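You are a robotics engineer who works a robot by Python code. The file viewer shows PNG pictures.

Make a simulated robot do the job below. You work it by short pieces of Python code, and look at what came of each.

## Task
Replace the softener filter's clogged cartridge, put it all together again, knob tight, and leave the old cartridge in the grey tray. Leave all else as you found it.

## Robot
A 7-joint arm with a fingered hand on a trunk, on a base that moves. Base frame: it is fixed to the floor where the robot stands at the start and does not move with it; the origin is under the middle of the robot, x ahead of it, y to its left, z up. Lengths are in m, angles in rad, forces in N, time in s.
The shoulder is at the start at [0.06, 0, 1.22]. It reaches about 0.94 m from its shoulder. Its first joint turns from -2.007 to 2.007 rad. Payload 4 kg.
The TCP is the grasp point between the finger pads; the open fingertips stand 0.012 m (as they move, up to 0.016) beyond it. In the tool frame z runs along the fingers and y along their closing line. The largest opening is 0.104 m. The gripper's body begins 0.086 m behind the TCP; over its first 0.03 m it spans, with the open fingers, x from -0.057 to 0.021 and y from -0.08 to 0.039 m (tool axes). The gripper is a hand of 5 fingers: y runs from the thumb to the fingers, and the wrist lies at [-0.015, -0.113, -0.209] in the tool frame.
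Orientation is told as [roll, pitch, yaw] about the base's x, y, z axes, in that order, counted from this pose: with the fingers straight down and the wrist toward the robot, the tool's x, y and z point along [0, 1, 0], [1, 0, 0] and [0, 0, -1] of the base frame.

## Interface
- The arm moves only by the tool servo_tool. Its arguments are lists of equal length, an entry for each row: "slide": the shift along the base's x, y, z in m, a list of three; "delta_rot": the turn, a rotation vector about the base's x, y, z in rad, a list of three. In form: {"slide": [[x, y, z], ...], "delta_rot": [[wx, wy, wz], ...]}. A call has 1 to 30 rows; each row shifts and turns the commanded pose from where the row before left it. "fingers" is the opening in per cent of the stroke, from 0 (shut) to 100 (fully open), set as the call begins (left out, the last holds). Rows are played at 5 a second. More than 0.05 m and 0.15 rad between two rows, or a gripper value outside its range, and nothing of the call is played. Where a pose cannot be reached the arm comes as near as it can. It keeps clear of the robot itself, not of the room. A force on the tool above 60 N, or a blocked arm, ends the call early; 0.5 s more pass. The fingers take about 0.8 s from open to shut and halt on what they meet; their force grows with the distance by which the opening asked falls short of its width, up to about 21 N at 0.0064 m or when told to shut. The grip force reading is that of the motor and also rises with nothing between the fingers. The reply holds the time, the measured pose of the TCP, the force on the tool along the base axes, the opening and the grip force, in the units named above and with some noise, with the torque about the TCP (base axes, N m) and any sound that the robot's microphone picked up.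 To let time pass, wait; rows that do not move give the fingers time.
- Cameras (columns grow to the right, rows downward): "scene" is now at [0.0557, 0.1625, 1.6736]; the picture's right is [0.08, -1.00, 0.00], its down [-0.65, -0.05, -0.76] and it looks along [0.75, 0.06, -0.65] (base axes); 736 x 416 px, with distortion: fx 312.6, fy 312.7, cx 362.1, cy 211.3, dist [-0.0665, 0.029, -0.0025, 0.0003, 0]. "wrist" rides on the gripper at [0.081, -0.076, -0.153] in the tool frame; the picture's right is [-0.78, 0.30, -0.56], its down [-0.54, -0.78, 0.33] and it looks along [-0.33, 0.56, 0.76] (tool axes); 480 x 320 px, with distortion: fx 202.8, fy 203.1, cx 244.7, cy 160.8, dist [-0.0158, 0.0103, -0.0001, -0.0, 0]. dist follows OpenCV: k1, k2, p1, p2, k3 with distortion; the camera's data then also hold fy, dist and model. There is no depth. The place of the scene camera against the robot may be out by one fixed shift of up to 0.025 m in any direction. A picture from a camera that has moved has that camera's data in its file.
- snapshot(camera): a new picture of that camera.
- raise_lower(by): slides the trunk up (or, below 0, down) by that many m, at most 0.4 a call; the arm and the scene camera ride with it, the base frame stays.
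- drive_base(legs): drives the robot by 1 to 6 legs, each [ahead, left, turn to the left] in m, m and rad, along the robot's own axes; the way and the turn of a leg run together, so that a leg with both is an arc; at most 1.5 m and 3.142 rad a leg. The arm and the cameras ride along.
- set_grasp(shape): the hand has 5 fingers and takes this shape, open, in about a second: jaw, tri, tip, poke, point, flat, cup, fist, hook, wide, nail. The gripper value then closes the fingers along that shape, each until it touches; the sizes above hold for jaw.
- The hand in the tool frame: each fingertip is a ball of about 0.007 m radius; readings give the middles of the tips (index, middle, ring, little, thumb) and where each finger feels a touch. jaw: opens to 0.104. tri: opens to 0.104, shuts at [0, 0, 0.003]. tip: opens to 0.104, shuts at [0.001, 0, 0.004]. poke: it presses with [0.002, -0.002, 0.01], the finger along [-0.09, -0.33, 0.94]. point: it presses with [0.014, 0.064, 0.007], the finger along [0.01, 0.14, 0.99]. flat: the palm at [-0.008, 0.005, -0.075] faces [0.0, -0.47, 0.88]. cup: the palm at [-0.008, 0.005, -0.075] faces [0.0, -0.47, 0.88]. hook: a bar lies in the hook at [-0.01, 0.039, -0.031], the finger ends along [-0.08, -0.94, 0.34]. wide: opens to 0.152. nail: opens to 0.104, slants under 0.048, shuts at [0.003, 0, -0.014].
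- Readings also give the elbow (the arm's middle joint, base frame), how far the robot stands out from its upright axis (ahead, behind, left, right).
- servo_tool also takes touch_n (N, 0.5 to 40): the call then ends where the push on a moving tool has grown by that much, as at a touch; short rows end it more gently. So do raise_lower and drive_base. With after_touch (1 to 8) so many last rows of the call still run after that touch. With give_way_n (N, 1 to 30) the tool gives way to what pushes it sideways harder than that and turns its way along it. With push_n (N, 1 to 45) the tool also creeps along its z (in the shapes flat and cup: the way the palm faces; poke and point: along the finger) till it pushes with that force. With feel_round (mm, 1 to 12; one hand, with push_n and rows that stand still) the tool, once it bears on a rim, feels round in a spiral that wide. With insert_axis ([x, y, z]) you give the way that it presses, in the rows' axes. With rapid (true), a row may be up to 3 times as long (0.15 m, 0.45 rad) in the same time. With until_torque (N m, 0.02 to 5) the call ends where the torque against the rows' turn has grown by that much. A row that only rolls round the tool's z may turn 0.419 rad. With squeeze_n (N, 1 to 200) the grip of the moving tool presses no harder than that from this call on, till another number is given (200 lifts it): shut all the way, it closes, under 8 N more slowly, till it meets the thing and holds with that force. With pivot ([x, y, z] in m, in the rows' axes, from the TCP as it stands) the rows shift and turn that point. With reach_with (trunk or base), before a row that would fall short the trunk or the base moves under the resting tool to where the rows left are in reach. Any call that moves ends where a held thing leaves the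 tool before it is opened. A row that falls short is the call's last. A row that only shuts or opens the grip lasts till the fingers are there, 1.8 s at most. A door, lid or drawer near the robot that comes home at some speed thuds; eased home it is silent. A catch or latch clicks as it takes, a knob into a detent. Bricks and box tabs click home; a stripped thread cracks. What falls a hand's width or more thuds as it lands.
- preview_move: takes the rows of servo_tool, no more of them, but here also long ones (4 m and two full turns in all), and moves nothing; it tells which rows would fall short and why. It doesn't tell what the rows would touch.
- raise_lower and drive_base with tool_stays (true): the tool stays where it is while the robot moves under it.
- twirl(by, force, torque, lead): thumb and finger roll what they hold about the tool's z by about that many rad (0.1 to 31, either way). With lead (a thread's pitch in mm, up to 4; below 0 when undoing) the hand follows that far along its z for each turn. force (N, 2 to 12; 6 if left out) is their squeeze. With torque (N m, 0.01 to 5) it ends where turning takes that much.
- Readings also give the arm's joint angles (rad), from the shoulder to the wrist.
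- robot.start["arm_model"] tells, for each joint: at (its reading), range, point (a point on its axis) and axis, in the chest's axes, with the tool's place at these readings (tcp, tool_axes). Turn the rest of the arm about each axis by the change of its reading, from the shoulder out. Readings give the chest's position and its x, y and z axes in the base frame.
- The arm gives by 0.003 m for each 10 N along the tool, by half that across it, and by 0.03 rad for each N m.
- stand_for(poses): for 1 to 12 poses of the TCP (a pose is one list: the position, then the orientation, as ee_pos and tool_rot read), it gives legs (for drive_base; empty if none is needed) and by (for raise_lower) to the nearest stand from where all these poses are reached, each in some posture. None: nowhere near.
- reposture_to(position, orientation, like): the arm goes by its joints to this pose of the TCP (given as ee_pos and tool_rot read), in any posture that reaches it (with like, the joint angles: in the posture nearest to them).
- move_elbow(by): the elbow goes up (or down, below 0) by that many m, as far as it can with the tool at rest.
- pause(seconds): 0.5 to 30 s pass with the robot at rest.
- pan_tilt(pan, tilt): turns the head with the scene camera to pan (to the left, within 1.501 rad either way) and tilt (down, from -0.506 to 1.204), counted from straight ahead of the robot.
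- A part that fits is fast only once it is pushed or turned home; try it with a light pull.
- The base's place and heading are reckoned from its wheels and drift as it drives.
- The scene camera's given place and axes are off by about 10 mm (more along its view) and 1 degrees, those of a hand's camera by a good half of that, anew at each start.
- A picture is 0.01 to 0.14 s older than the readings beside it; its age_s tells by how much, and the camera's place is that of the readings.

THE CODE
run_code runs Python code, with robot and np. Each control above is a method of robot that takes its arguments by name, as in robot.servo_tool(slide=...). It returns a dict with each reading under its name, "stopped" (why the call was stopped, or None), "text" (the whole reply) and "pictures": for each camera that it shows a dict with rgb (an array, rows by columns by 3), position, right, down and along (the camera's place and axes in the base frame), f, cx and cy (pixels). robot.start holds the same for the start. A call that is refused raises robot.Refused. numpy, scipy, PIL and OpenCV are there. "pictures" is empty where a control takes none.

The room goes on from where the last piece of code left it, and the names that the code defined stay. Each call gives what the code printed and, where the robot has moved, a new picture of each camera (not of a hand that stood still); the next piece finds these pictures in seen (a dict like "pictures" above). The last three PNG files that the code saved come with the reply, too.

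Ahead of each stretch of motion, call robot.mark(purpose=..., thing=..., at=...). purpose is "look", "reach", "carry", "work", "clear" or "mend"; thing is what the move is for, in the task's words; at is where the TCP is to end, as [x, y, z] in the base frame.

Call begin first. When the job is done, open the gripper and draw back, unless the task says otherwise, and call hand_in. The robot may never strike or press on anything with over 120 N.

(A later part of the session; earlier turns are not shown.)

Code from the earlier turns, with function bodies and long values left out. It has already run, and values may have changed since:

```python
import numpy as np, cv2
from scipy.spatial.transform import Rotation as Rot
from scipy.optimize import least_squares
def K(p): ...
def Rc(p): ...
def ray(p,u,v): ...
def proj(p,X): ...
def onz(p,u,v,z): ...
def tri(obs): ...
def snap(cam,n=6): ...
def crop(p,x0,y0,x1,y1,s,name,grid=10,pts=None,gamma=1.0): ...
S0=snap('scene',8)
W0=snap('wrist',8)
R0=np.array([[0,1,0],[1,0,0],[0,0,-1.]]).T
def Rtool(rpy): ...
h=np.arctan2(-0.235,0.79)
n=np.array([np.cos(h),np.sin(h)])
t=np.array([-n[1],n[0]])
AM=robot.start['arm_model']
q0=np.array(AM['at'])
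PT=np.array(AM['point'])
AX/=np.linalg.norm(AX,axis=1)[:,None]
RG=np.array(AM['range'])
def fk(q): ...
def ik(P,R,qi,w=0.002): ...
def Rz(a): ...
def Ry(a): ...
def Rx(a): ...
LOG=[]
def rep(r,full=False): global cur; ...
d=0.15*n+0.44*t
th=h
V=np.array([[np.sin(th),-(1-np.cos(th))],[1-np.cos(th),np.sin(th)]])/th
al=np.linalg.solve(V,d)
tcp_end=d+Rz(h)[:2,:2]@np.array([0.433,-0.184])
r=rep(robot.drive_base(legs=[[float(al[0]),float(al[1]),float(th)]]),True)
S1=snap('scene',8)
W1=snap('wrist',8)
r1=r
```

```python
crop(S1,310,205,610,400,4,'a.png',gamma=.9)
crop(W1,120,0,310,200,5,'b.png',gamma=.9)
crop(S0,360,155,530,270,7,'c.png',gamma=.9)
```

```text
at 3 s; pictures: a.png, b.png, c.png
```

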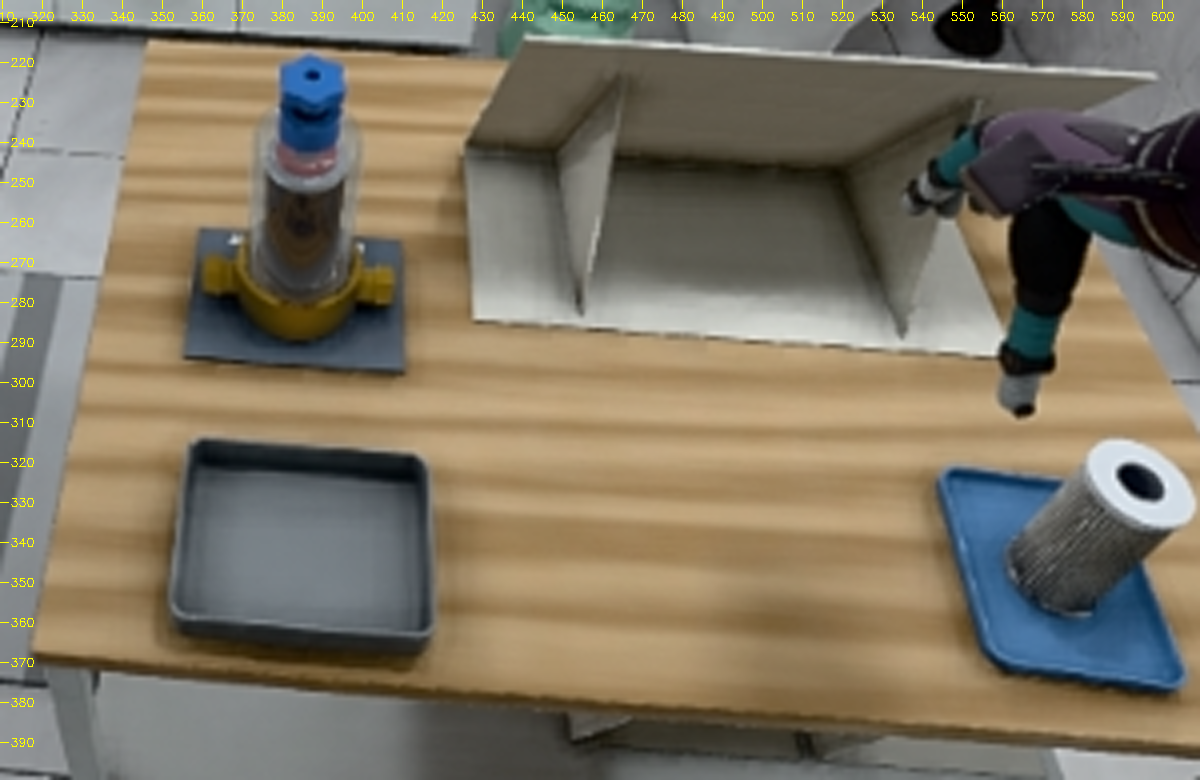

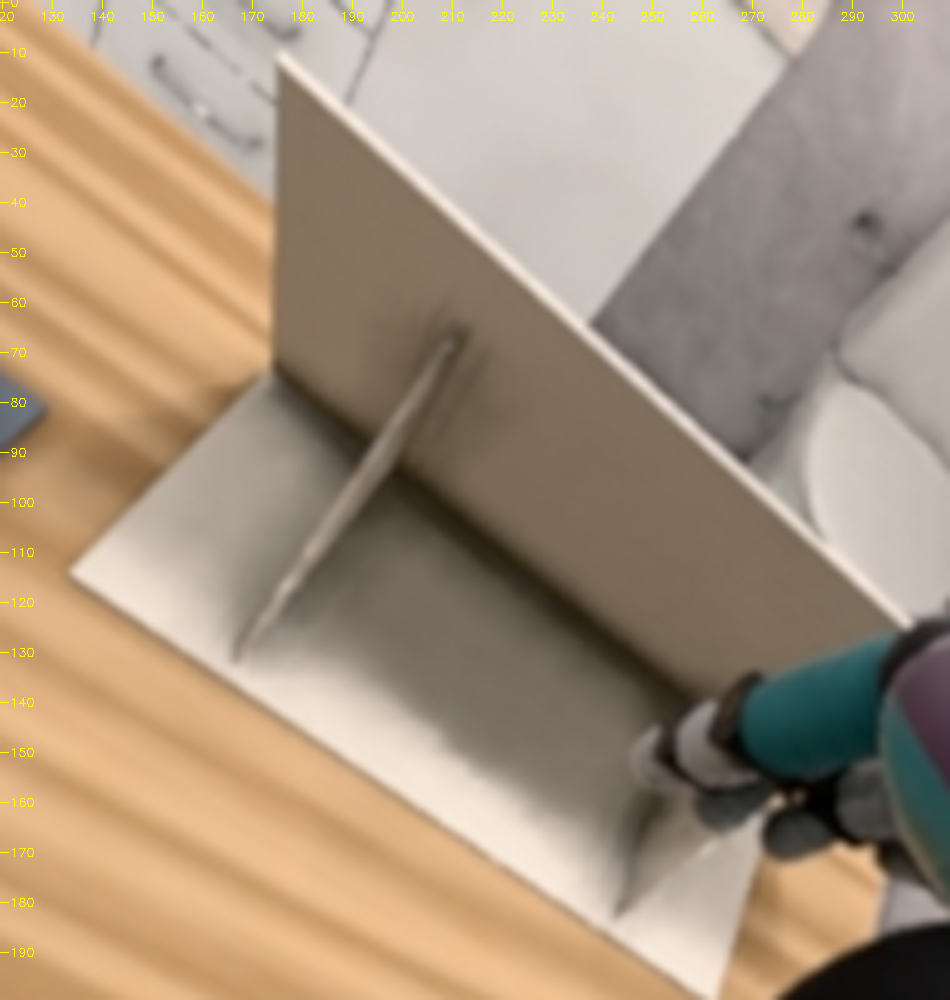

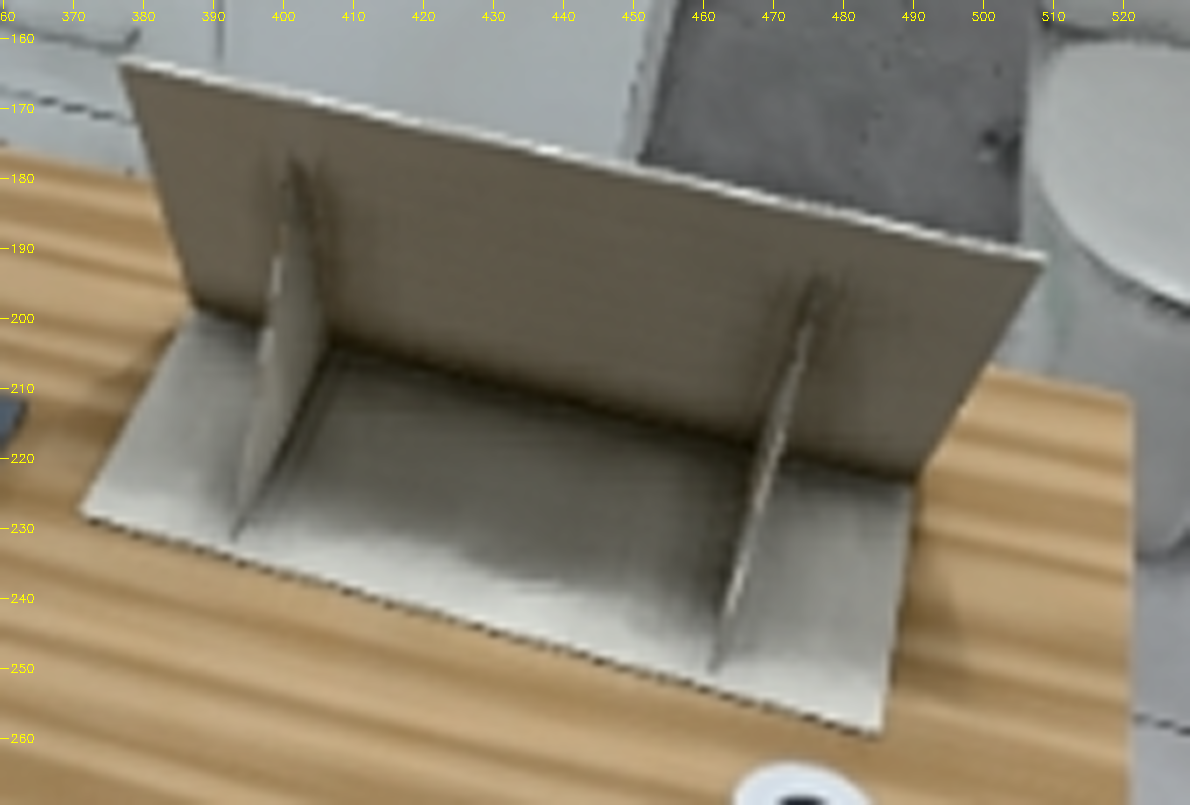

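```python
PICS={'S0':(S0,'s',0),'W0':(W0,'w',0),'S1':(S1,'s',1),'W1':(W1,'w',1)}
OBS={
'shTL':{'S0':(376.8,163.6),'S1':(440.3,214.3),'W1':(175.3,11.3)},
'shTR':{'S0':(508.8,191.7),'S1':(599,223.7)},
'shBL':{'S0':(371,227.6),'S1':(427.5,284.5),'W1':(133,114)},
'shBR':{'S0':(485.3,259.3),'W0':(219.3,130),'W1':(262.5,200)},
'gL':{'S0':(392.7,231.7),'S1':(454.7,283),'W1':(166.5,131.8)},
'gR':{'S0':(461.5,250.3),'S1':(535.3,288.7),'W0':(202.5,106.5),'W1':(243.5,182.5)},
'pNR':{'S0':(351,232.6),'S1':(410.6,297.2),'W1':(92.5,113.5)},
'pNL':{'S0':(310.7,221.6),'S1':(355.4,293.4)},
'pFR':{'S0':(363.5,211.5),'S1':(410,264.7),'W1':(129,81)},
'knob':{'S0':(333.5,163.7),'S1':(387.6,223.4)},
'cart':{'S0':(474.7,271.8),'S1':(594.6,325.3),'W0':(180.2,128.5)},
'tNL':{'S0':(260.7,261),'S1':(317.7,367.3)},
'tNR':{'S0':(519.3,345.3),'W0':(181,229.5)},
'tFR':{'S0':(521.3,211.3),'W0':(281.5,114.5)},
}
tips1=np.array(r1['ee_pos'])+np.array(r1['fingertips'])@Rtool(r1['tool_rot']).T
KNOWN=[('S1',tips1[0],(540,255.5),1.),('S1',tips1[1],(547.3,256),1.),('S1',tips1[4],(565.5,304),1.),
       ('W1',tips1[0],(252.5,151.5),1.),('W1',tips1[1],(264,160),1.),('W1',tips1[2],(277.5,166),1.),('W1',tips1[4],(217,274.5),1.5)]
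LEVEL=[['shBL','shBR','gL','gR'],['pNR','pNL','pFR'],['tNL','tNR','tFR'],['shTL','shTR']]
def adj(p,e):
    q=dict(p);R=Rc(p);q['position']=p['position']+R@e[:3];R=R@Rot.from_rotvec(e[3:6]).as_matrix()
    q['right'],q['down'],q['along']=R.T;return q
def camof(name,x):
    p,c,s=PICS[name];q=adj(p,x[0:6] if c=='s' else x[6:12])
    if s==0:
        R=Rz(x[14]);q['position']=R@q['position']+[x[12],x[13],0]
        for k in('right','down','along'):q[k]=R@q[k]
    return q
def BA(verbose=True):
    global CAL,PTS
    names=list(OBS);X0=[tri([(PICS[k][0],*uv) for k,uv in OBS[nm].items()])[0] for nm in names]
    sig=np.array([.015]*3+[.012]*3+[.004,.004,.006]+[.008]*3+[.01,.01,.01])
    def f(x):
        cams={k:camof(k,x) for k in PICS};res=[x[:15]/sig];P=dict(zip(names,x[15:].reshape(-1,3)))
        for nm in names:
            for k,uv in OBS[nm].items(): res.append((proj(cams[k],P[nm])[0]-uv)/.5)
        for k,X,uv,s in KNOWN: res.append((proj(cams[k],X)[0]-uv)/s)
        for L in LEVEL:
            z=np.array([P[a][2] for a in L]);res.append((z-z.mean())/.001)
        return np.concatenate(res)
    s=least_squares(f,np.r_[np.zeros(15),np.ravel(X0)],loss='soft_l1',x_scale=.01)
    CAL=s.x[:15];PTS=dict(zip(names,s.x[15:].reshape(-1,3)));sd=np.sqrt(np.diag(np.linalg.inv(s.jac.T@s.jac)))
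    if verbose:
        print('cal',CAL,'\nsd ',sd[:15],'cost',s.cost)
        for i,nm in enumerate(names): print(nm,PTS[nm],sd[15+3*i:18+3*i],{k:tuple((proj(camof(k,CAL),PTS[nm])[0]-uv).round(1).tolist()) for k,uv in OBS[nm].items()})
        for k,X,uv,_ in KNOWN: print(k,(proj(camof(k,CAL),X)[0]-uv).round(1))
BA()
```

```text
cal [ 0.0076 -0.0018 -0.0158 -0.0115 -0.0071  0.0141  0.0027 -0.0018  0.0047  0.004   0.0011  0.0071  0.0007  0.001  -0.0018] 
sd  [0.0062 0.0062 0.0086 0.0062 0.0056 0.0064 0.0013 0.0015 0.002  0.0062 0.0055 0.0061 0.0046 0.0057 0.0034] cost 13.927334341079193
shTL [0.9284 0.1823 1.119 ] [0.0074 0.0022 0.005 ] {'S0': (-0.1, -0.5), 'S1': (0.3, -0.7), 'W1': (-0.3, 0.3)}
shTR [ 0.7952 -0.2128  1.1193] [0.0053 0.0078 0.005 ] {'S0': (-0.0, 0.3), 'S1': (-0.0, -0.2)}
shBL [0.8861 0.199  0.8598] [0.0064 0.0027 0.0096] {'S0': (-0.3, 0.2), 'S1': (0.7, -0.4), 'W1': (-0.1, -0.1)}
shBR [ 0.7555 -0.1996  0.8599] [0.0045 0.0075 0.0096] {'S0': (0.1, -0.0), 'W0': (0.1, -0.1), 'W1': (-0.2, 0.1)}
gL [0.8704 0.1155 0.8599] [0.006  0.0027 0.0096] {'S0': (0.2, -0.0), 'S1': (0.0, 0.1), 'W1': (-0.1, -0.1)}
gR [ 0.7924 -0.1232  0.8601] [0.0048 0.0062 0.0096] {'S0': (-0.3, -0.1), 'S1': (0.1, -0.3), 'W0': (0.5, 0.3), 'W1': (-1.3, 0.2)}
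pNR [0.8495 0.2692 0.8648] [0.0057 0.003  0.0096] {'S0': (0.1, 0.4), 'S1': (0.2, -0.0), 'W1': (-0.1, -0.3)}
pNL [0.9    0.4307 0.8649] [0.0072 0.0055 0.0097] {'S0': (-0.0, 0.1), 'S1': (0.0, -0.1)}
pFR [0.97   0.232  0.8649] [0.0079 0.003  0.0097] {'S0': (0.1, 0.2), 'S1': (0.0, -0.0), 'W1': (-0.0, -0.1)}
knob [0.9352 0.3286 1.1076] [0.0083 0.0037 0.0063] {'S0': (0.0, -0.0), 'S1': (-0.0, 0.0)}
cart [ 0.5981 -0.1042  0.9852] [0.0026 0.0057 0.0071] {'S0': (-0.6, 0.7), 'S1': (0.2, -0.0), 'W0': (0.4, -0.2)}
tNL [0.7032 0.5685 0.8575] [0.005  0.008  0.0101] {'S0': (-0.2, -0.3), 'S1': (0.2, 0.1)}
tNR [ 0.4542 -0.2271  0.8579] [0.0045 0.0083 0.0101] {'S0': (-0.8, 0.3), 'W0': (0.6, 0.1)}
tFR [ 1.0151 -0.3984  0.8577] [0.0122 0.0118 0.0101] {'S0': (-0.1, 0.2), 'W0': (0.2, -0.1)}
S1 [-0.3 -0. ]
S1 [ 0.7 -0.1]
S1 [-0.4  0.2]
W1 [-0.3 -0.3]
W1 [0.4 0.1]
W1 [0.1 0.3]
W1 [ 0.2 -0.3]
at 3 s; pictures: none, as the robot has not moved
```

```python
def circ(c,r,z,N=60):
    a=np.linspace(0,2*np.pi,N,endpoint=False);return np.c_[c[0]+r*np.cos(a),c[1]+r*np.sin(a),np.full(N,z)]
def fitcirc(obs,c0,r0,z0,fix={}):
    # obs: list of (cam,[(u,v)...]) points on the circle
    def f(x):
        x=x.copy();res=[]
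        for i,v in fix.items(): res.append([(x[i]-v)*1e5])
        for cam,uvs in obs:
            pp=proj(cam,circ(x[:2],x[2],x[3],720))
            res.append([np.min(np.linalg.norm(pp-uv,axis=1)) for uv in uvs])
        return np.concatenate(res)
    s=least_squares(f,[*c0,r0,z0],x_scale=.001,diff_step=1e-4);return s.x,np.sqrt(np.mean(s.fun**2))
cS1,cW1,cS0,cW0=[camof(k,CAL) for k in('S1','W1','S0','W0')]
pc=(PTS['pNL']+PTS['pFR'])/2;print('plate centre',pc)
C=pc[:2]
model=[(0.049,0.865),(0.049,0.900),(0.028,1.015),(0.02,1.025),(0.037,1.04),(0.02,1.05),(0.02,1.07),(0.022,1.105)]
def ov(cam,C,model): return np.vstack([proj(cam,circ(C,r,z)) for r,z in model])
crop(cS1,360,210,415,295,12,'a.png',gamma=.8,pts=ov(cS1,C,model))
crop(cW1,20,0,125,100,9,'b.png',gamma=.8,pts=ov(cW1,C,model))
crop(cS0,310,155,365,230,13,'c.png',gamma=.8,pts=ov(cS0,C,model))
```

```text
plate centre [0.935  0.3313 0.8649]
at 3 s; pictures: a.png, b.png, c.png
```

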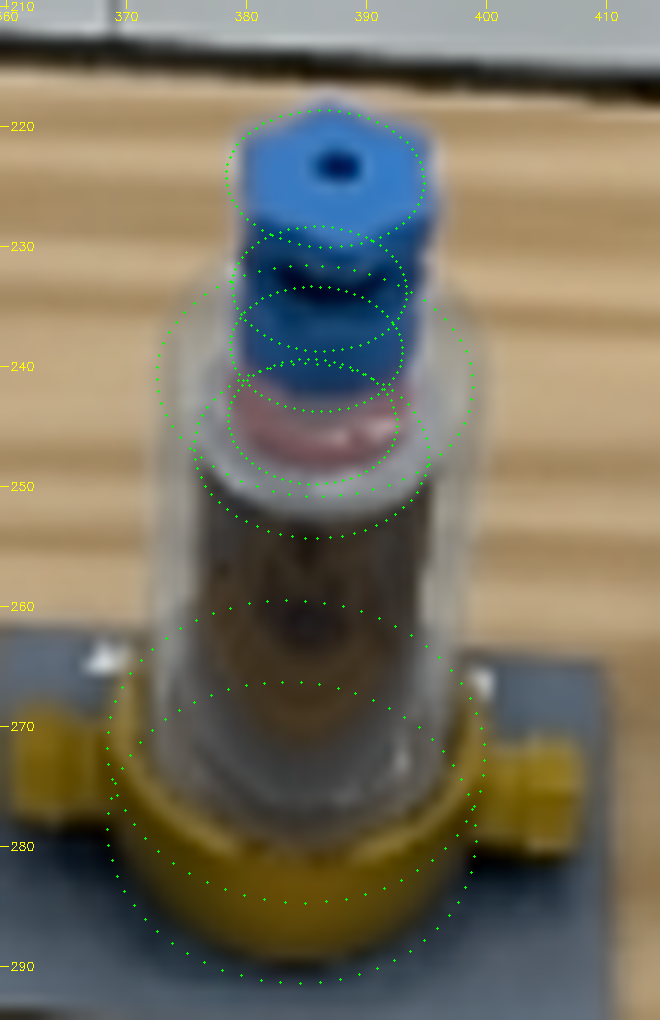

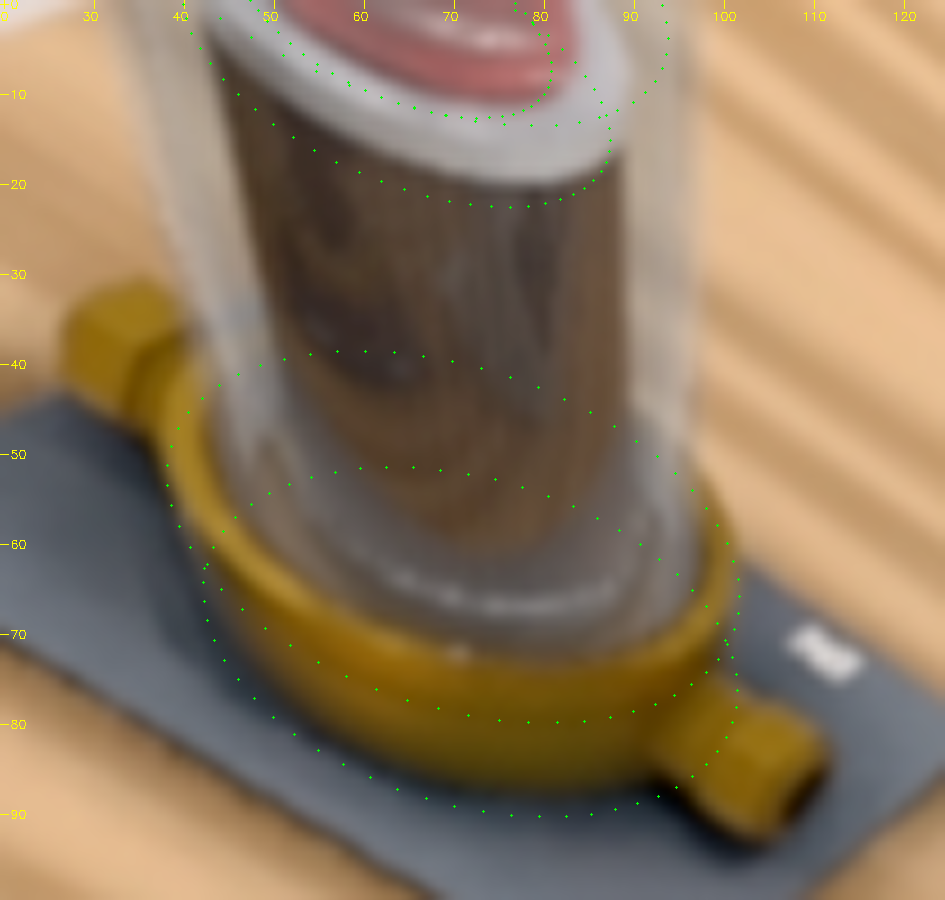

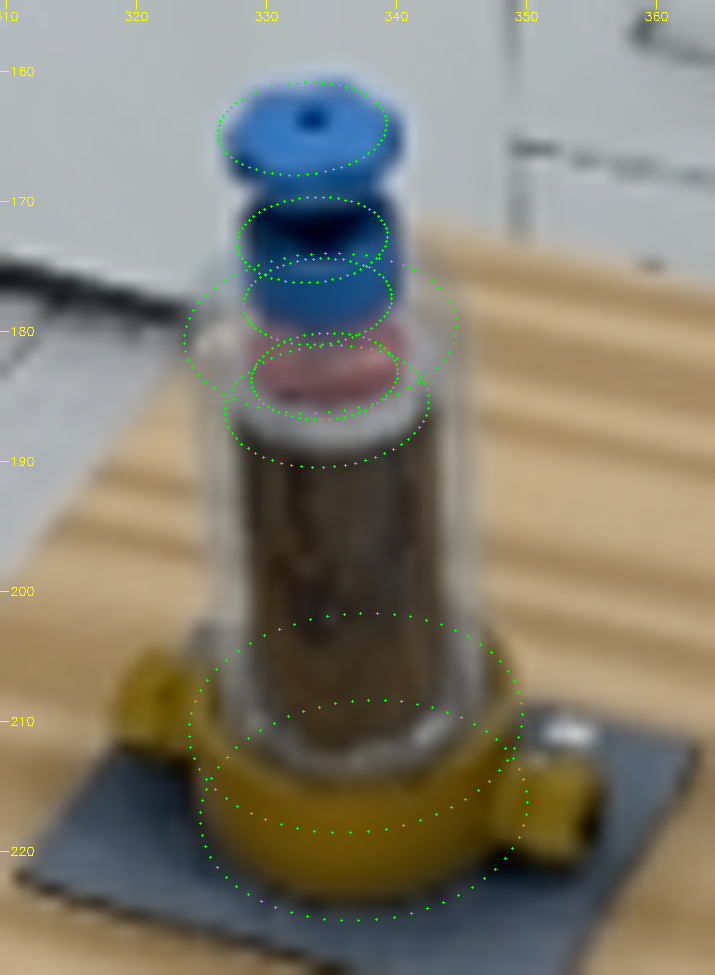

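```python
from scipy.spatial.transform import Slerp
H=-0.287
def Rw(yaw,tilt=0.): # yaw from the robot's heading, tilt about the closing line
    return Rz(H+yaw)@R0@Ry(tilt)
def rb(a,l,z=0): return Rz(H)@np.array([a,l,z])
CMD={'P':np.array(cur['ee_pos']),'R':Rtool(cur['tool_rot'])}
def sync(): CMD['P']=np.array(cur['ee_pos']);CMD['R']=Rtool(cur['tool_rot'])
def plan(wps,v=0.035,w=0.12,blend=0.03,ramp=2,P0=None,Rs=None):
    Ps=[CMD['P'] if P0 is None else P0]+[np.array(p,float) for p,_ in wps];Rl=[CMD['R'] if Rs is None else Rs]
    for _,r in wps: Rl.append(Rl[-1] if r is None else r)
    D=[];W=[] # dense samples, evenly spaced in row-time
    for i in range(len(wps)):
        rv=Rot.from_matrix(Rl[i+1]@Rl[i].T).as_rotvec();dp=Ps[i+1]-Ps[i]
        m=max(2,int(np.ceil(40*max(np.linalg.norm(dp)/v,np.linalg.norm(rv)/w))))
        D+= [dp/m]*m;W+=[rv/m]*m
    P=Ps[0]+np.vstack([np.zeros(3),np.cumsum(D,0)]);Q=[Rot.from_matrix(Rl[0])]
    for x in W:Q.append(Rot.from_rotvec(x)*Q[-1])
    k=int(40*blend/v)
    if k>0 and len(wps)>1:
        Pn=P.copy()
        for i in range(len(P)):
            kk=min(k,i,len(P)-1-i);Pn[i]=P[i-kk:i+kk+1].mean(0)
        P=Pn
    L=len(D)/40;N=max(1,int(np.ceil(L+ramp)))
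    sp=np.array([min(1,(i+1)/(ramp+1),(N-i)/(ramp+1)) for i in range(N)]);s=np.r_[0,np.cumsum(sp)]/sp.sum()*len(D)
    Pi=np.array([np.interp(s,np.arange(len(P)),P[:,j]) for j in range(3)]).T
    Qi=Slerp(np.arange(len(Q)),Rot.concatenate(Q))(np.clip(s,0,len(D)))
    return np.diff(Pi,axis=0),np.array([(Qi[i+1]*Qi[i].inv()).as_rotvec() for i in range(N)])
def play(sl,dr,still=0,**kw):
    sl=np.vstack([sl]+[np.zeros((still,3))]);dr=np.vstack([dr]+[np.zeros((still,3))])
    assert len(sl)<=30,len(sl)
    r=rep(robot.servo_tool(slide=sl.tolist(),delta_rot=dr.tolist(),**kw))
    if r['stopped']: sync()
    else:
        CMD['P']=CMD['P']+sl.sum(0)
        for x in dr: CMD['R']=Rot.from_rotvec(x).as_matrix()@CMD['R']
    return r
def go(wps,v=0.035,w=0.12,blend=0.03,ramp=2,still=0,**kw):
    return play(*plan(wps,v,w,blend,ramp),still=still,**kw)
def prev(wps,**kw):
    sl,dr=plan(wps,**kw);r=robot.preview_move(slide=sl.tolist(),delta_rot=dr.tolist());print(len(sl),r['text']);return r
def shot(name,cam='wrist',n=6):
    p=snap(cam,n);PICS[name]=(p,cam[0],1);return camof(name,CAL)
C=np.array([0.935,0.329]);KN=np.r_[C,1.106]
robot.mark(purpose='reach',thing='knob',at=[0.935,0.329,1.098])
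rep(robot.set_grasp(shape='tri'),True)
r=go([(KN+rb(-0.10,-0.11,0.045),Rw(0))],fingers=70)
print(r['fingertips'])
cW2=shot('W2');r2=r
u,v=proj(cW2,np.r_[C,1.06])[0].astype(int)
crop(cW2,u-60,v-60,u+60,v+80,8,'a.png',gamma=.7)
```

```text
clock: 3.8
ee_pos: [0.6333, 0.0787, 1.1895]
tool_rot: [0.0, 0.002, -0.287]
wrist_force: [-0.3, 0.0, 1.0]
torque: [0.0, 0.0, 0.01]
opening: 0.1023
grip_force: 0.1
shape: tri
fingertips: [[0.0084, 0.0577, 0.003], [-0.0089, 0.0592, 0.0039], [-0.0246, -0.0071, -0.0524], [-0.0362, -0.0092, -0.0547], [0.0, -0.0593, 0.0015]]
joint angles: [0.74, 0.061, 0.087, 2.023, 0.661, 0.628, -1.114]
elbow: [0.3376, 0.3415, 1.5674]
trunk travel left (down, up): [-0.8, 0.19]
robot x, y, heading: [0.2744, 0.3796, -0.287]
stands out: [0.509, 0.276, 0.276, 0.276]
chest position: [0.2709, 0.3779, 1.2193]
chest axes: [[0.9594, -0.2821, -0.0007], [0.2821, 0.9594, -0.0002], [0.0007, 0.0, 1.0]]
head pan, tilt: [0.082, 0.712]
t 7.2 pos [0.8056, 0.2523, 1.1512] rot [0.0, 0.002, -0.287] F [1.0, 0.5, 0.1] T [-0.01, 0.0, 0.0] open 0.0738 grip 0.1 stopped None ["joints allow a turn about the tool's z of: [3.142, 0.0]"]
[[0.0088, 0.043, 0.0034], [-0.0085, 0.0439, 0.0038], [-0.025, -0.0064, -0.055], [-0.0355, -0.0096, -0.0626], [0.0003, -0.0443, 0.0028]]
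at 7 s; pictures: scene, wrist, a.png
```

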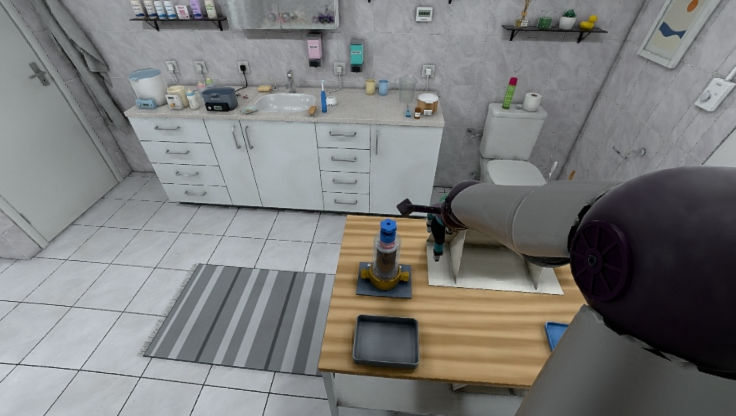

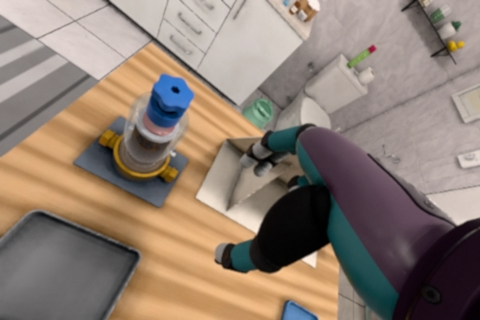

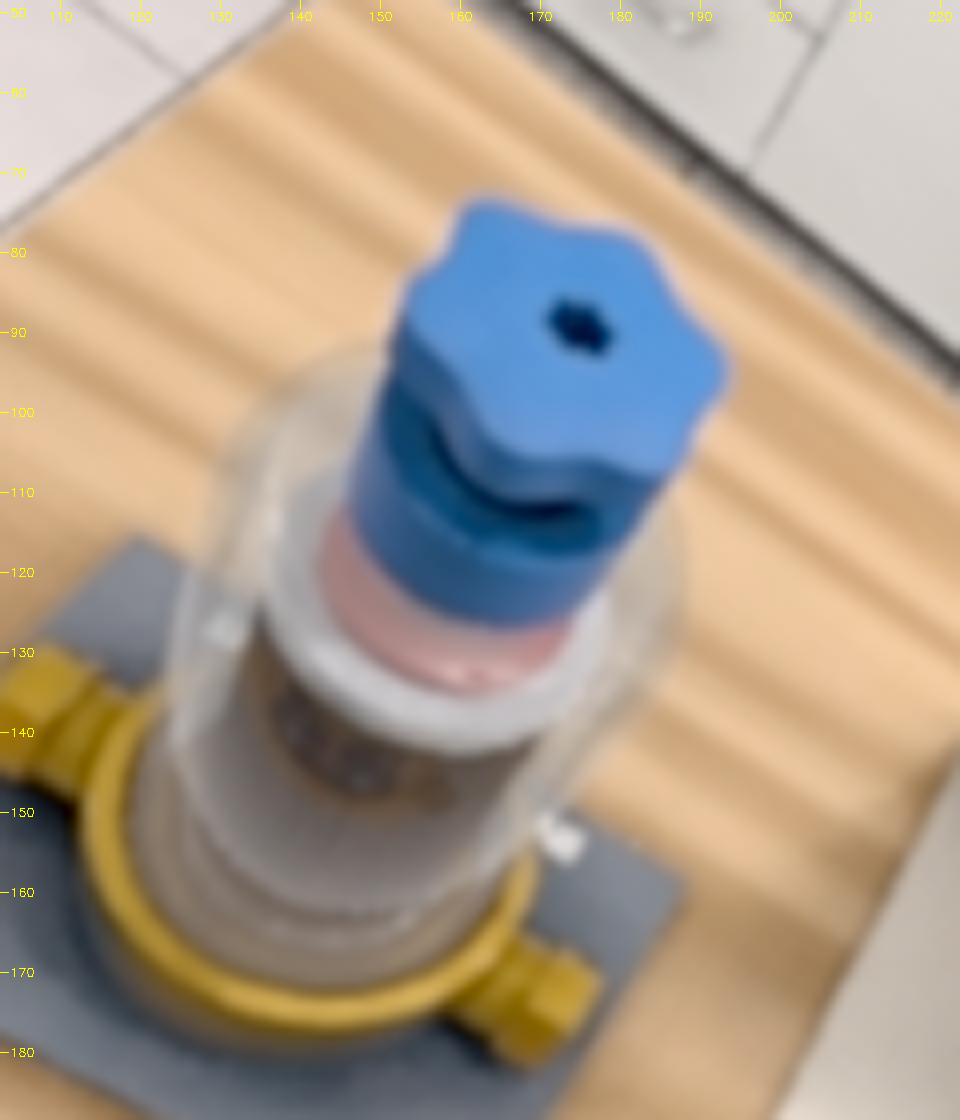

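```python
print(r2['text'])
crop(cW2,60,30,230,220,5,'a.png',gamma=.9)
crop(cW2,145,65,200,125,16,'b.png',gamma=.7,grid=5)
crop(cW2,180,120,330,280,6,'c.png',gamma=.9)
```

```text
clock: 7.2
ee_pos: [0.8056, 0.2523, 1.1512]
tool_rot: [0.0, 0.002, -0.287]
wrist_force: [1.0, 0.5, 0.1]
torque: [-0.01, 0.0, 0.0]
opening: 0.0738
grip_force: 0.1
shape: tri
fingertips: [[0.0088, 0.043, 0.0034], [-0.0085, 0.0439, 0.0038], [-0.025, -0.0064, -0.055], [-0.0355, -0.0096, -0.0626], [0.0003, -0.0443, 0.0028]]
joint angles: [0.005, 0.255, 0.052, 1.916, -0.117, 0.328, 0.14]
elbow: [0.4097, 0.336, 1.5592]
joints allow a turn about the tool's z of: [3.142, 0.0]
trunk travel left (down, up): [-0.8, 0.19]
robot x, y, heading: [0.2744, 0.3796, -0.287]
stands out: [0.623, 0.276, 0.276, 0.276]
chest position: [0.2723, 0.3775, 1.2209]
chest axes: [[0.9594, -0.2821, -0.0011], [0.2821, 0.9594, -0.0006], [0.0012, 0.0003, 1.0]]
head pan, tilt: [0.082, 0.712]
at 7 s; pictures: a.png, b.png, c.png
```

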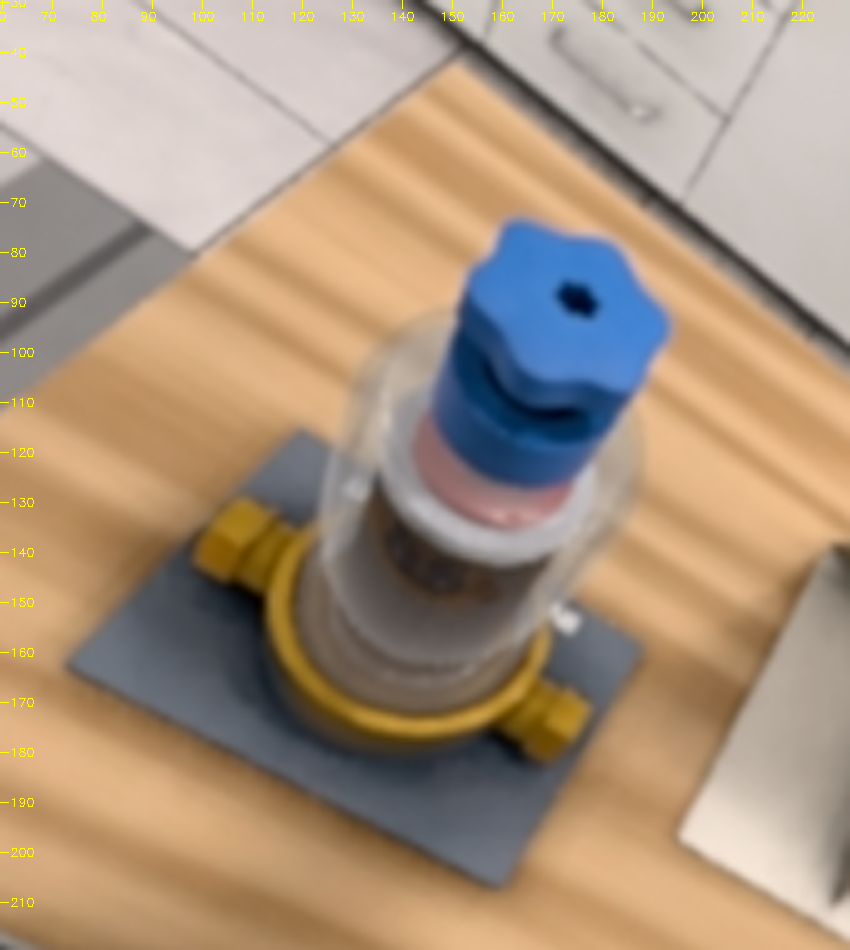

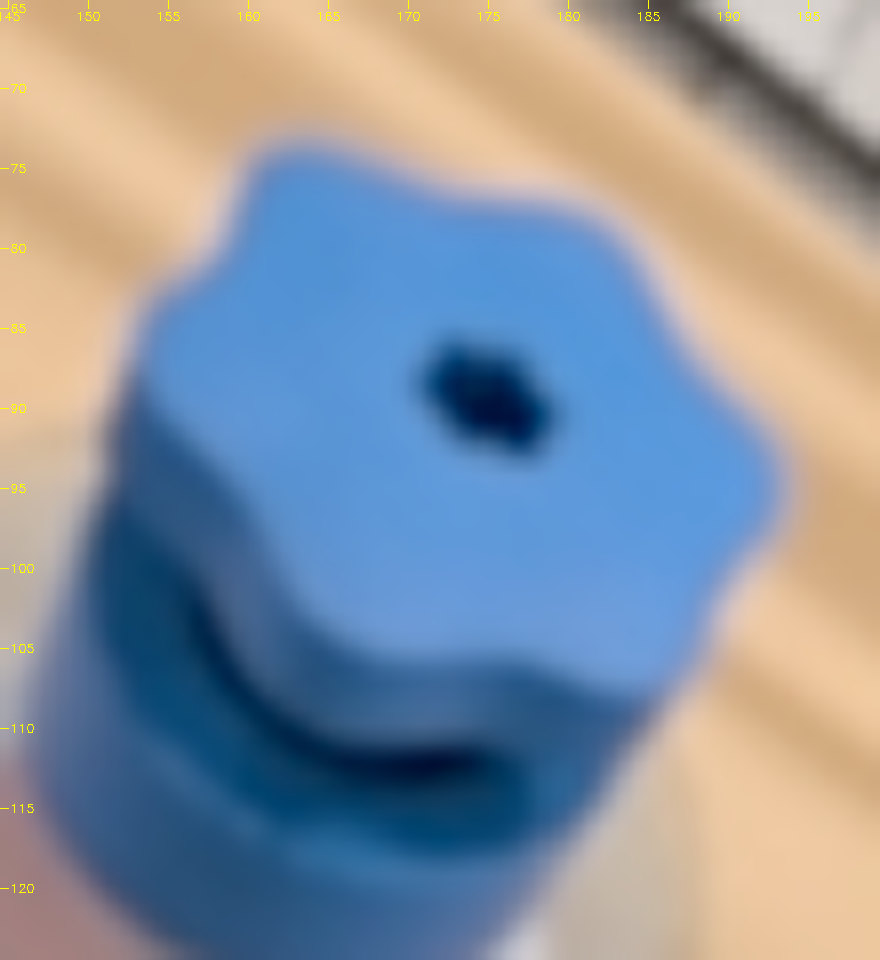

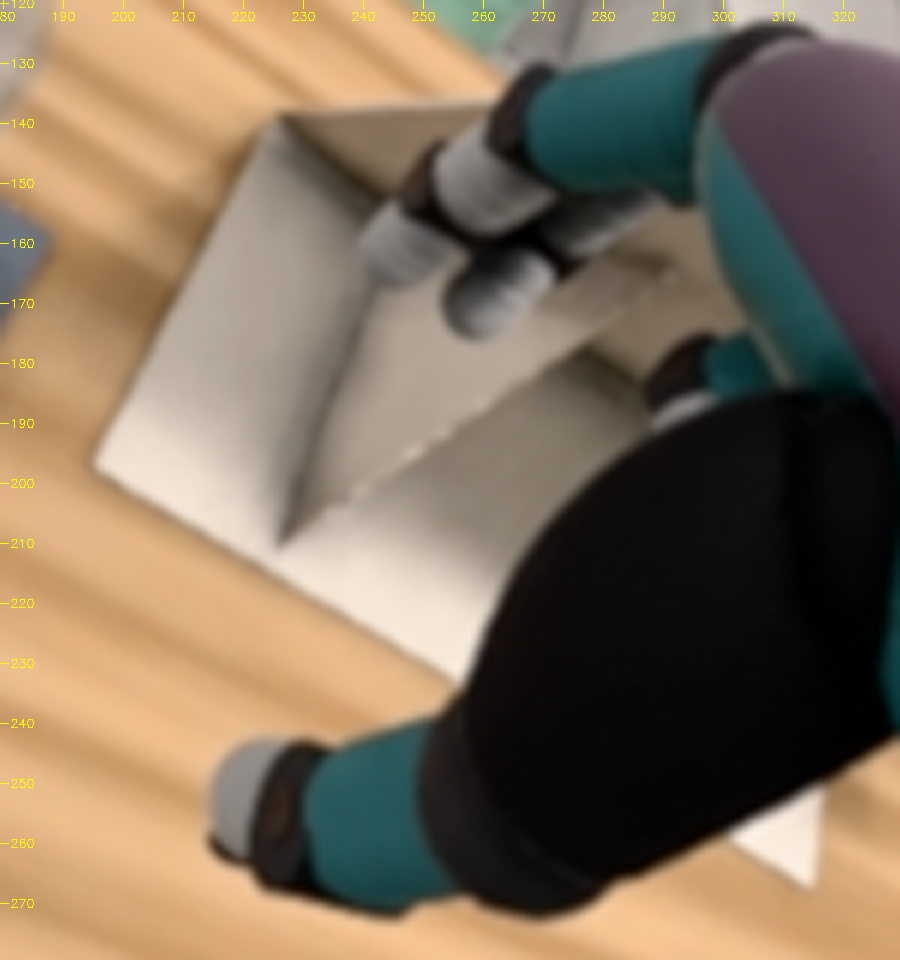

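```python
for k,uv in dict(knob=(174.9,89.5),pNL=(72.8,162),pNR=(159.5,206.8),pFR=(188,159.7),shBL=(194.6,197),gL=(225.7,210.7),shBR=(315.3,267.7)).items(): OBS[k]['W2']=uv
OBS['pFL']={'W2':(119.8,115),'S1':(359.3,261.5)};LEVEL[1].append('pFL')
OBS['tFL']={'W2':(151,42),'S1':(346.3,214.7)};LEVEL[2].append('tFL')
tips2=np.array(r2['ee_pos'])+np.array(r2['fingertips'])@Rtool(r2['tool_rot']).T
KNOWN+=[('W2',tips2[0],(246,161),1.),('W2',tips2[1],(260,169.5),1.),('W2',tips2[4],(223.5,253),1.5)]
BA()
cS1,cW1,cW2,cS0=[camof(k,CAL) for k in('S1','W1','W2','S0')]
print('plate centre',sum(PTS[k] for k in('pNL','pNR','pFR','pFL'))/4)
lob=[(161.5,73.7),(181.5,78),(193.3,94.5),(185.5,107.3),(166,104.7),(153.5,85.5)]
for z in (1.100,1.104,1.108):
    L=np.array([onz(cW2,u,v,z) for u,v in lob]);c=L.mean(0);d=L-c
    print(z,c,np.linalg.norm(d,axis=1),np.degrees(np.arctan2(d[:,1],d[:,0])-H)%60)
lobS=[(386.8,218.2),(395.3,221.3),(395.7,227.3),(388,230.5),(379.6,227),(379.8,221)]
for z in (1.100,1.104,1.108):
    L=np.array([onz(cS1,u,v,z) for u,v in lobS]);c=L.mean(0);d=L-c
    print(z,c,np.linalg.norm(d,axis=1),np.degrees(np.arctan2(d[:,1],d[:,0])-H)%60)
KN=PTS['knob'].copy()
for y0 in (-1.0,-1.5):
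    prev([(KN+[0,0,.03],Rw(y0)),(KN-[0,0,.012],Rw(y0)),(KN-[0,0,.012],Rw(0)),(KN-[0,0,.012],Rw(1.7))],v=.1,w=.3)
```

```text
cal [ 0.0093 -0.0007 -0.0126 -0.0116 -0.0069  0.0137  0.0024 -0.0009  0.0036  0.005   0.001   0.005   0.003   0.0025 -0.0003] 
sd  [0.0036 0.0049 0.0029 0.0056 0.0038 0.0039 0.001  0.0013 0.0025 0.005  0.0047 0.0026 0.0016 0.0032 0.0032] cost 18.910043919192
shTL [0.9239 0.1832 1.1215] [0.0033 0.0017 0.0028] {'S0': (-0.2, -0.5), 'S1': (0.3, -0.6), 'W1': (-0.2, 0.3)}
shTR [ 0.7924 -0.2086  1.1217] [0.003  0.0034 0.0029] {'S0': (-0.0, 0.4), 'S1': (-0.0, -0.2)}
shBL [0.8824 0.1996 0.8642] [0.0021 0.0022 0.0027] {'S0': (-0.3, 0.2), 'S1': (0.6, -0.3), 'W1': (-0.1, -0.2), 'W2': (0.0, 0.1)}
shBR [ 0.7538 -0.1958  0.8644] [0.0026 0.003  0.0027] {'S0': (0.1, -0.1), 'W0': (0.2, -0.1), 'W1': (-0.2, 0.0), 'W2': (-0.0, 0.1)}
gL [0.8665 0.1169 0.8645] [0.0022 0.0022 0.0027] {'S0': (0.2, 0.0), 'S1': (0.0, 0.2), 'W1': (-0.2, -0.0), 'W2': (0.1, -0.2)}
gR [ 0.7898 -0.12    0.8647] [0.0028 0.003  0.0028] {'S0': (-0.3, -0.1), 'S1': (0.0, -0.3), 'W0': (0.6, 0.3), 'W1': (-1.3, 0.2)}
pNR [0.8462 0.2693 0.869 ] [0.0019 0.0021 0.0031] {'S0': (0.0, 0.3), 'S1': (0.1, 0.1), 'W1': (-0.1, -0.5), 'W2': (0.2, 0.1)}
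pNL [0.8953 0.4288 0.8693] [0.0019 0.0021 0.0033] {'S0': (0.0, 0.1), 'S1': (0.1, 0.2), 'W2': (-0.0, -0.2)}
pFR [0.9649 0.2325 0.8693] [0.0025 0.0022 0.0032] {'S0': (-0.0, 0.3), 'S1': (-0.0, 0.1), 'W1': (-0.1, 0.0), 'W2': (0.1, -0.2)}
knob [0.9314 0.328  1.1096] [0.0037 0.0016 0.0044] {'S0': (0.1, -0.1), 'S1': (-0.0, 0.0), 'W2': (-0.0, 0.0)}
cart [ 0.5973 -0.1014  0.9883] [0.0025 0.0028 0.0032] {'S0': (-0.6, 0.8), 'S1': (0.2, -0.0), 'W0': (0.3, -0.2)}
tNL [0.7018 0.5659 0.8603] [0.003  0.0028 0.0056] {'S0': (-0.2, -0.3), 'S1': (0.2, 0.1)}
tNR [ 0.4554 -0.2245  0.8607] [0.003  0.0043 0.0056] {'S0': (-0.7, 0.5), 'W0': (0.6, -0.0)}
tFR [ 1.0137 -0.3934  0.8605] [0.0093 0.0062 0.0056] {'S0': (-0.2, 0.1), 'W0': (0.3, 0.0)}
pFL [1.0165 0.3919 0.8691] [0.0025 0.0021 0.0033] {'W2': (-0.1, 0.0), 'S1': (0.1, -0.2)}
tFL [1.2678 0.3923 0.8604] [0.0067 0.0025 0.0056] {'W2': (-0.3, 0.1), 'S1': (0.3, -0.5)}
S1 [-0.4 -0.3]
S1 [ 0.7 -0.4]
S1 [-0.3  0.1]
W1 [-0.1 -0.9]
W1 [ 0.6 -0.4]
W1 [ 0.2 -0.2]
W1 [ 0.6 -2.1]
W2 [0.2 1.4]
W2 [-1.   1.1]
W2 [-0.5  1.3]
plate centre [0.9307 0.3306 0.8692]
1.1 [0.9379 0.3275 1.1   ] [0.0243 0.0244 0.0242 0.0242 0.0247 0.0231] [6.277  6.4158 3.9849 3.0041 7.1644 1.5494]
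1.104 [0.9344 0.3279 1.104 ] [0.0239 0.0239 0.0238 0.0237 0.0242 0.0227] [6.277  6.4158 3.9849 3.0041 7.1644 1.5494]
1.108 [0.9309 0.3283 1.108 ] [0.0234 0.0234 0.0233 0.0232 0.0237 0.0222] [6.277  6.4158 3.9849 3.0041 7.1644 1.5494]
1.1 [0.9382 0.3258 1.1   ] [0.0236 0.0243 0.0244 0.0241 0.0242 0.0239] [5.8773 0.9305 3.8461 4.0207 0.4578 2.346 ]
1.104 [0.9342 0.3271 1.104 ] [0.0234 0.0241 0.0242 0.0239 0.024  0.0237] [5.8773 0.9305 3.8461 4.0207 0.4578 2.346 ]
1.108 [0.9302 0.3284 1.108 ] [0.0233 0.024  0.0241 0.0238 0.0238 0.0236] [5.8773 0.9305 3.8461 4.0207 0.4578 2.346 ]
15 every row is in reach
fingertips at the last pose, as now bent (base frame): [[0.928, 0.372, 1.094], [0.946, 0.37, 1.094], [0.954, 0.317, 1.153], [0.965, 0.313, 1.16], [0.924, 0.284, 1.095]]
19 every row is in reach
fingertips at the last pose, as now bent (base frame): [[0.928, 0.372, 1.094], [0.946, 0.37, 1.094], [0.954, 0.317, 1.153], [0.965, 0.313, 1.16], [0.924, 0.284, 1.095]]
at 7 s; pictures: scene, wrist
```

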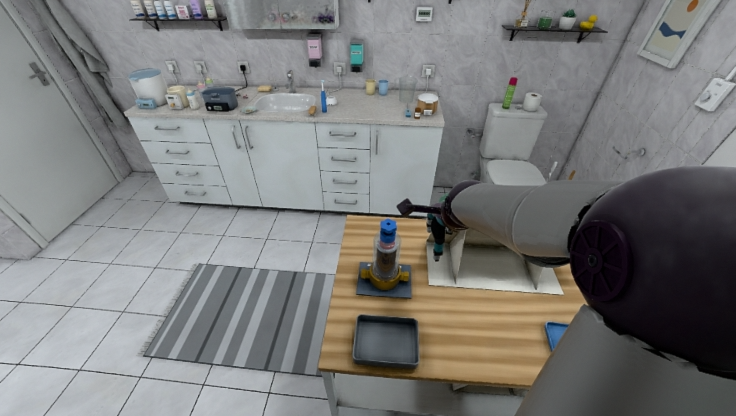

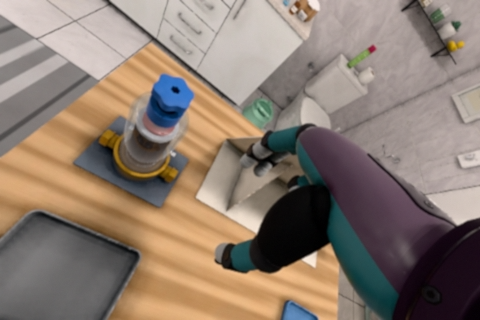

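```python
KN=np.array([0.931,0.3285,1.109]);Y0=-1.5
r=go([(KN+[0,0,.028],Rw(Y0))],w=.14)
r3=r;print(r['joint angles'],r['elbow'])
cW3=shot('W3')
u,v=proj(cW3,KN)[0].astype(int)
crop(cW3,u-60,v-50,u+50,v+60,9,'a.png',gamma=.7,pts=np.vstack([proj(cW3,KN),proj(cW3,circ(KN,.023,KN[2]))]))
```

```text
t 10.2 pos [0.9301, 0.3283, 1.1373] rot [-0.003, -0.004, -1.784] F [-0.1, 0.8, -0.7] T [-0.01, -0.01, 0.01] open 0.0738 grip 0.1 stopped None ["joints allow a turn about the tool's z of: [0.524, -3.84]"]
[-0.641, 0.96, -0.515, 0.909, -0.215, 1.497, 1.826] [0.5956, 0.4612, 1.4225]
at 10 s; pictures: scene, wrist, a.png
```

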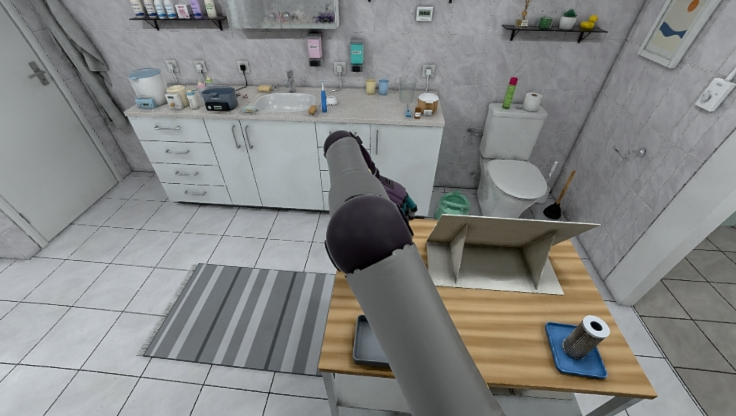

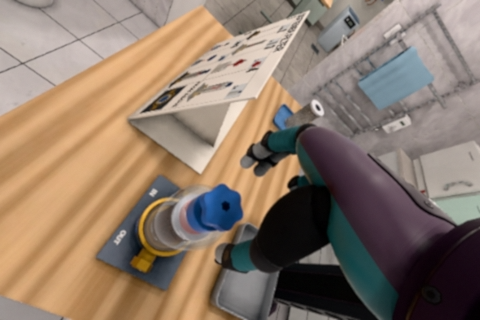

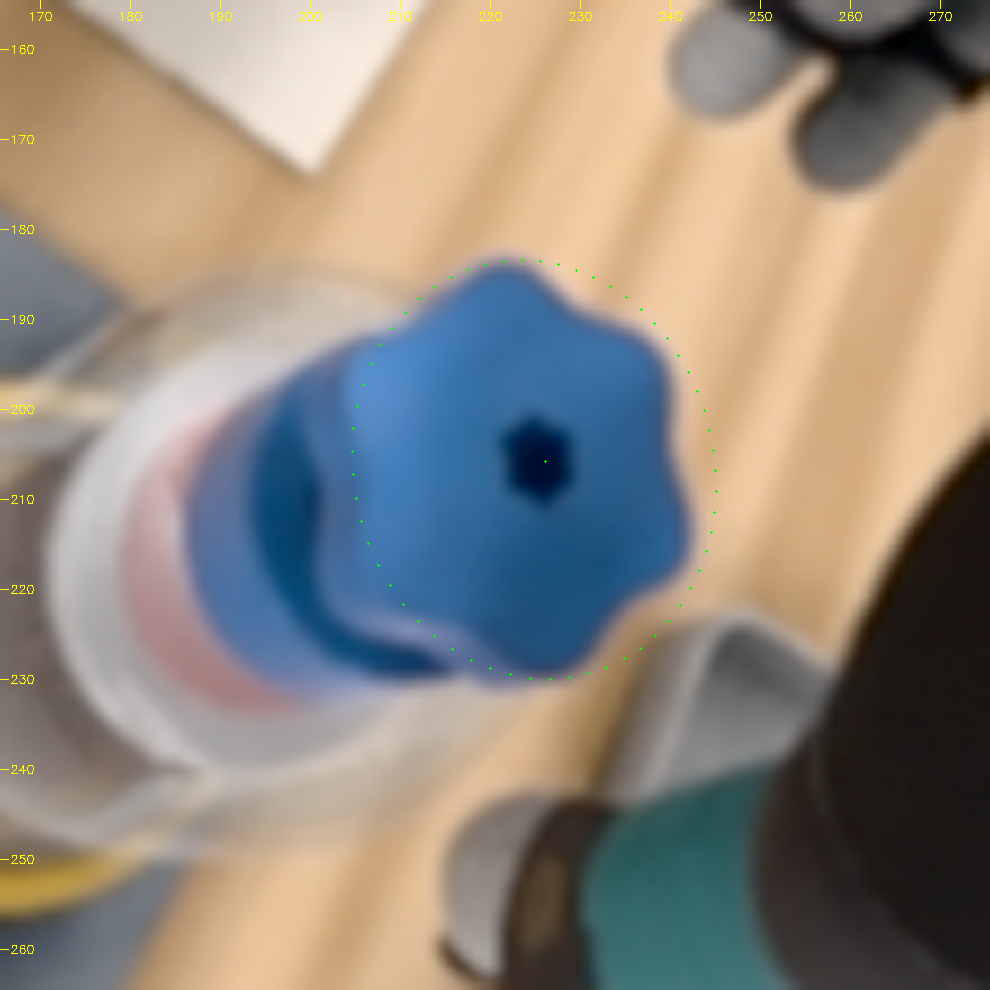

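```python
cW3=shot('W3',n=16)
crop(cW3,120,0,320,130,6,'a.png',gamma=1.0)
crop(cW3,85,160,260,300,6,'b.png',gamma=.9)
```

```text
at 10 s; pictures: a.png, b.png
```

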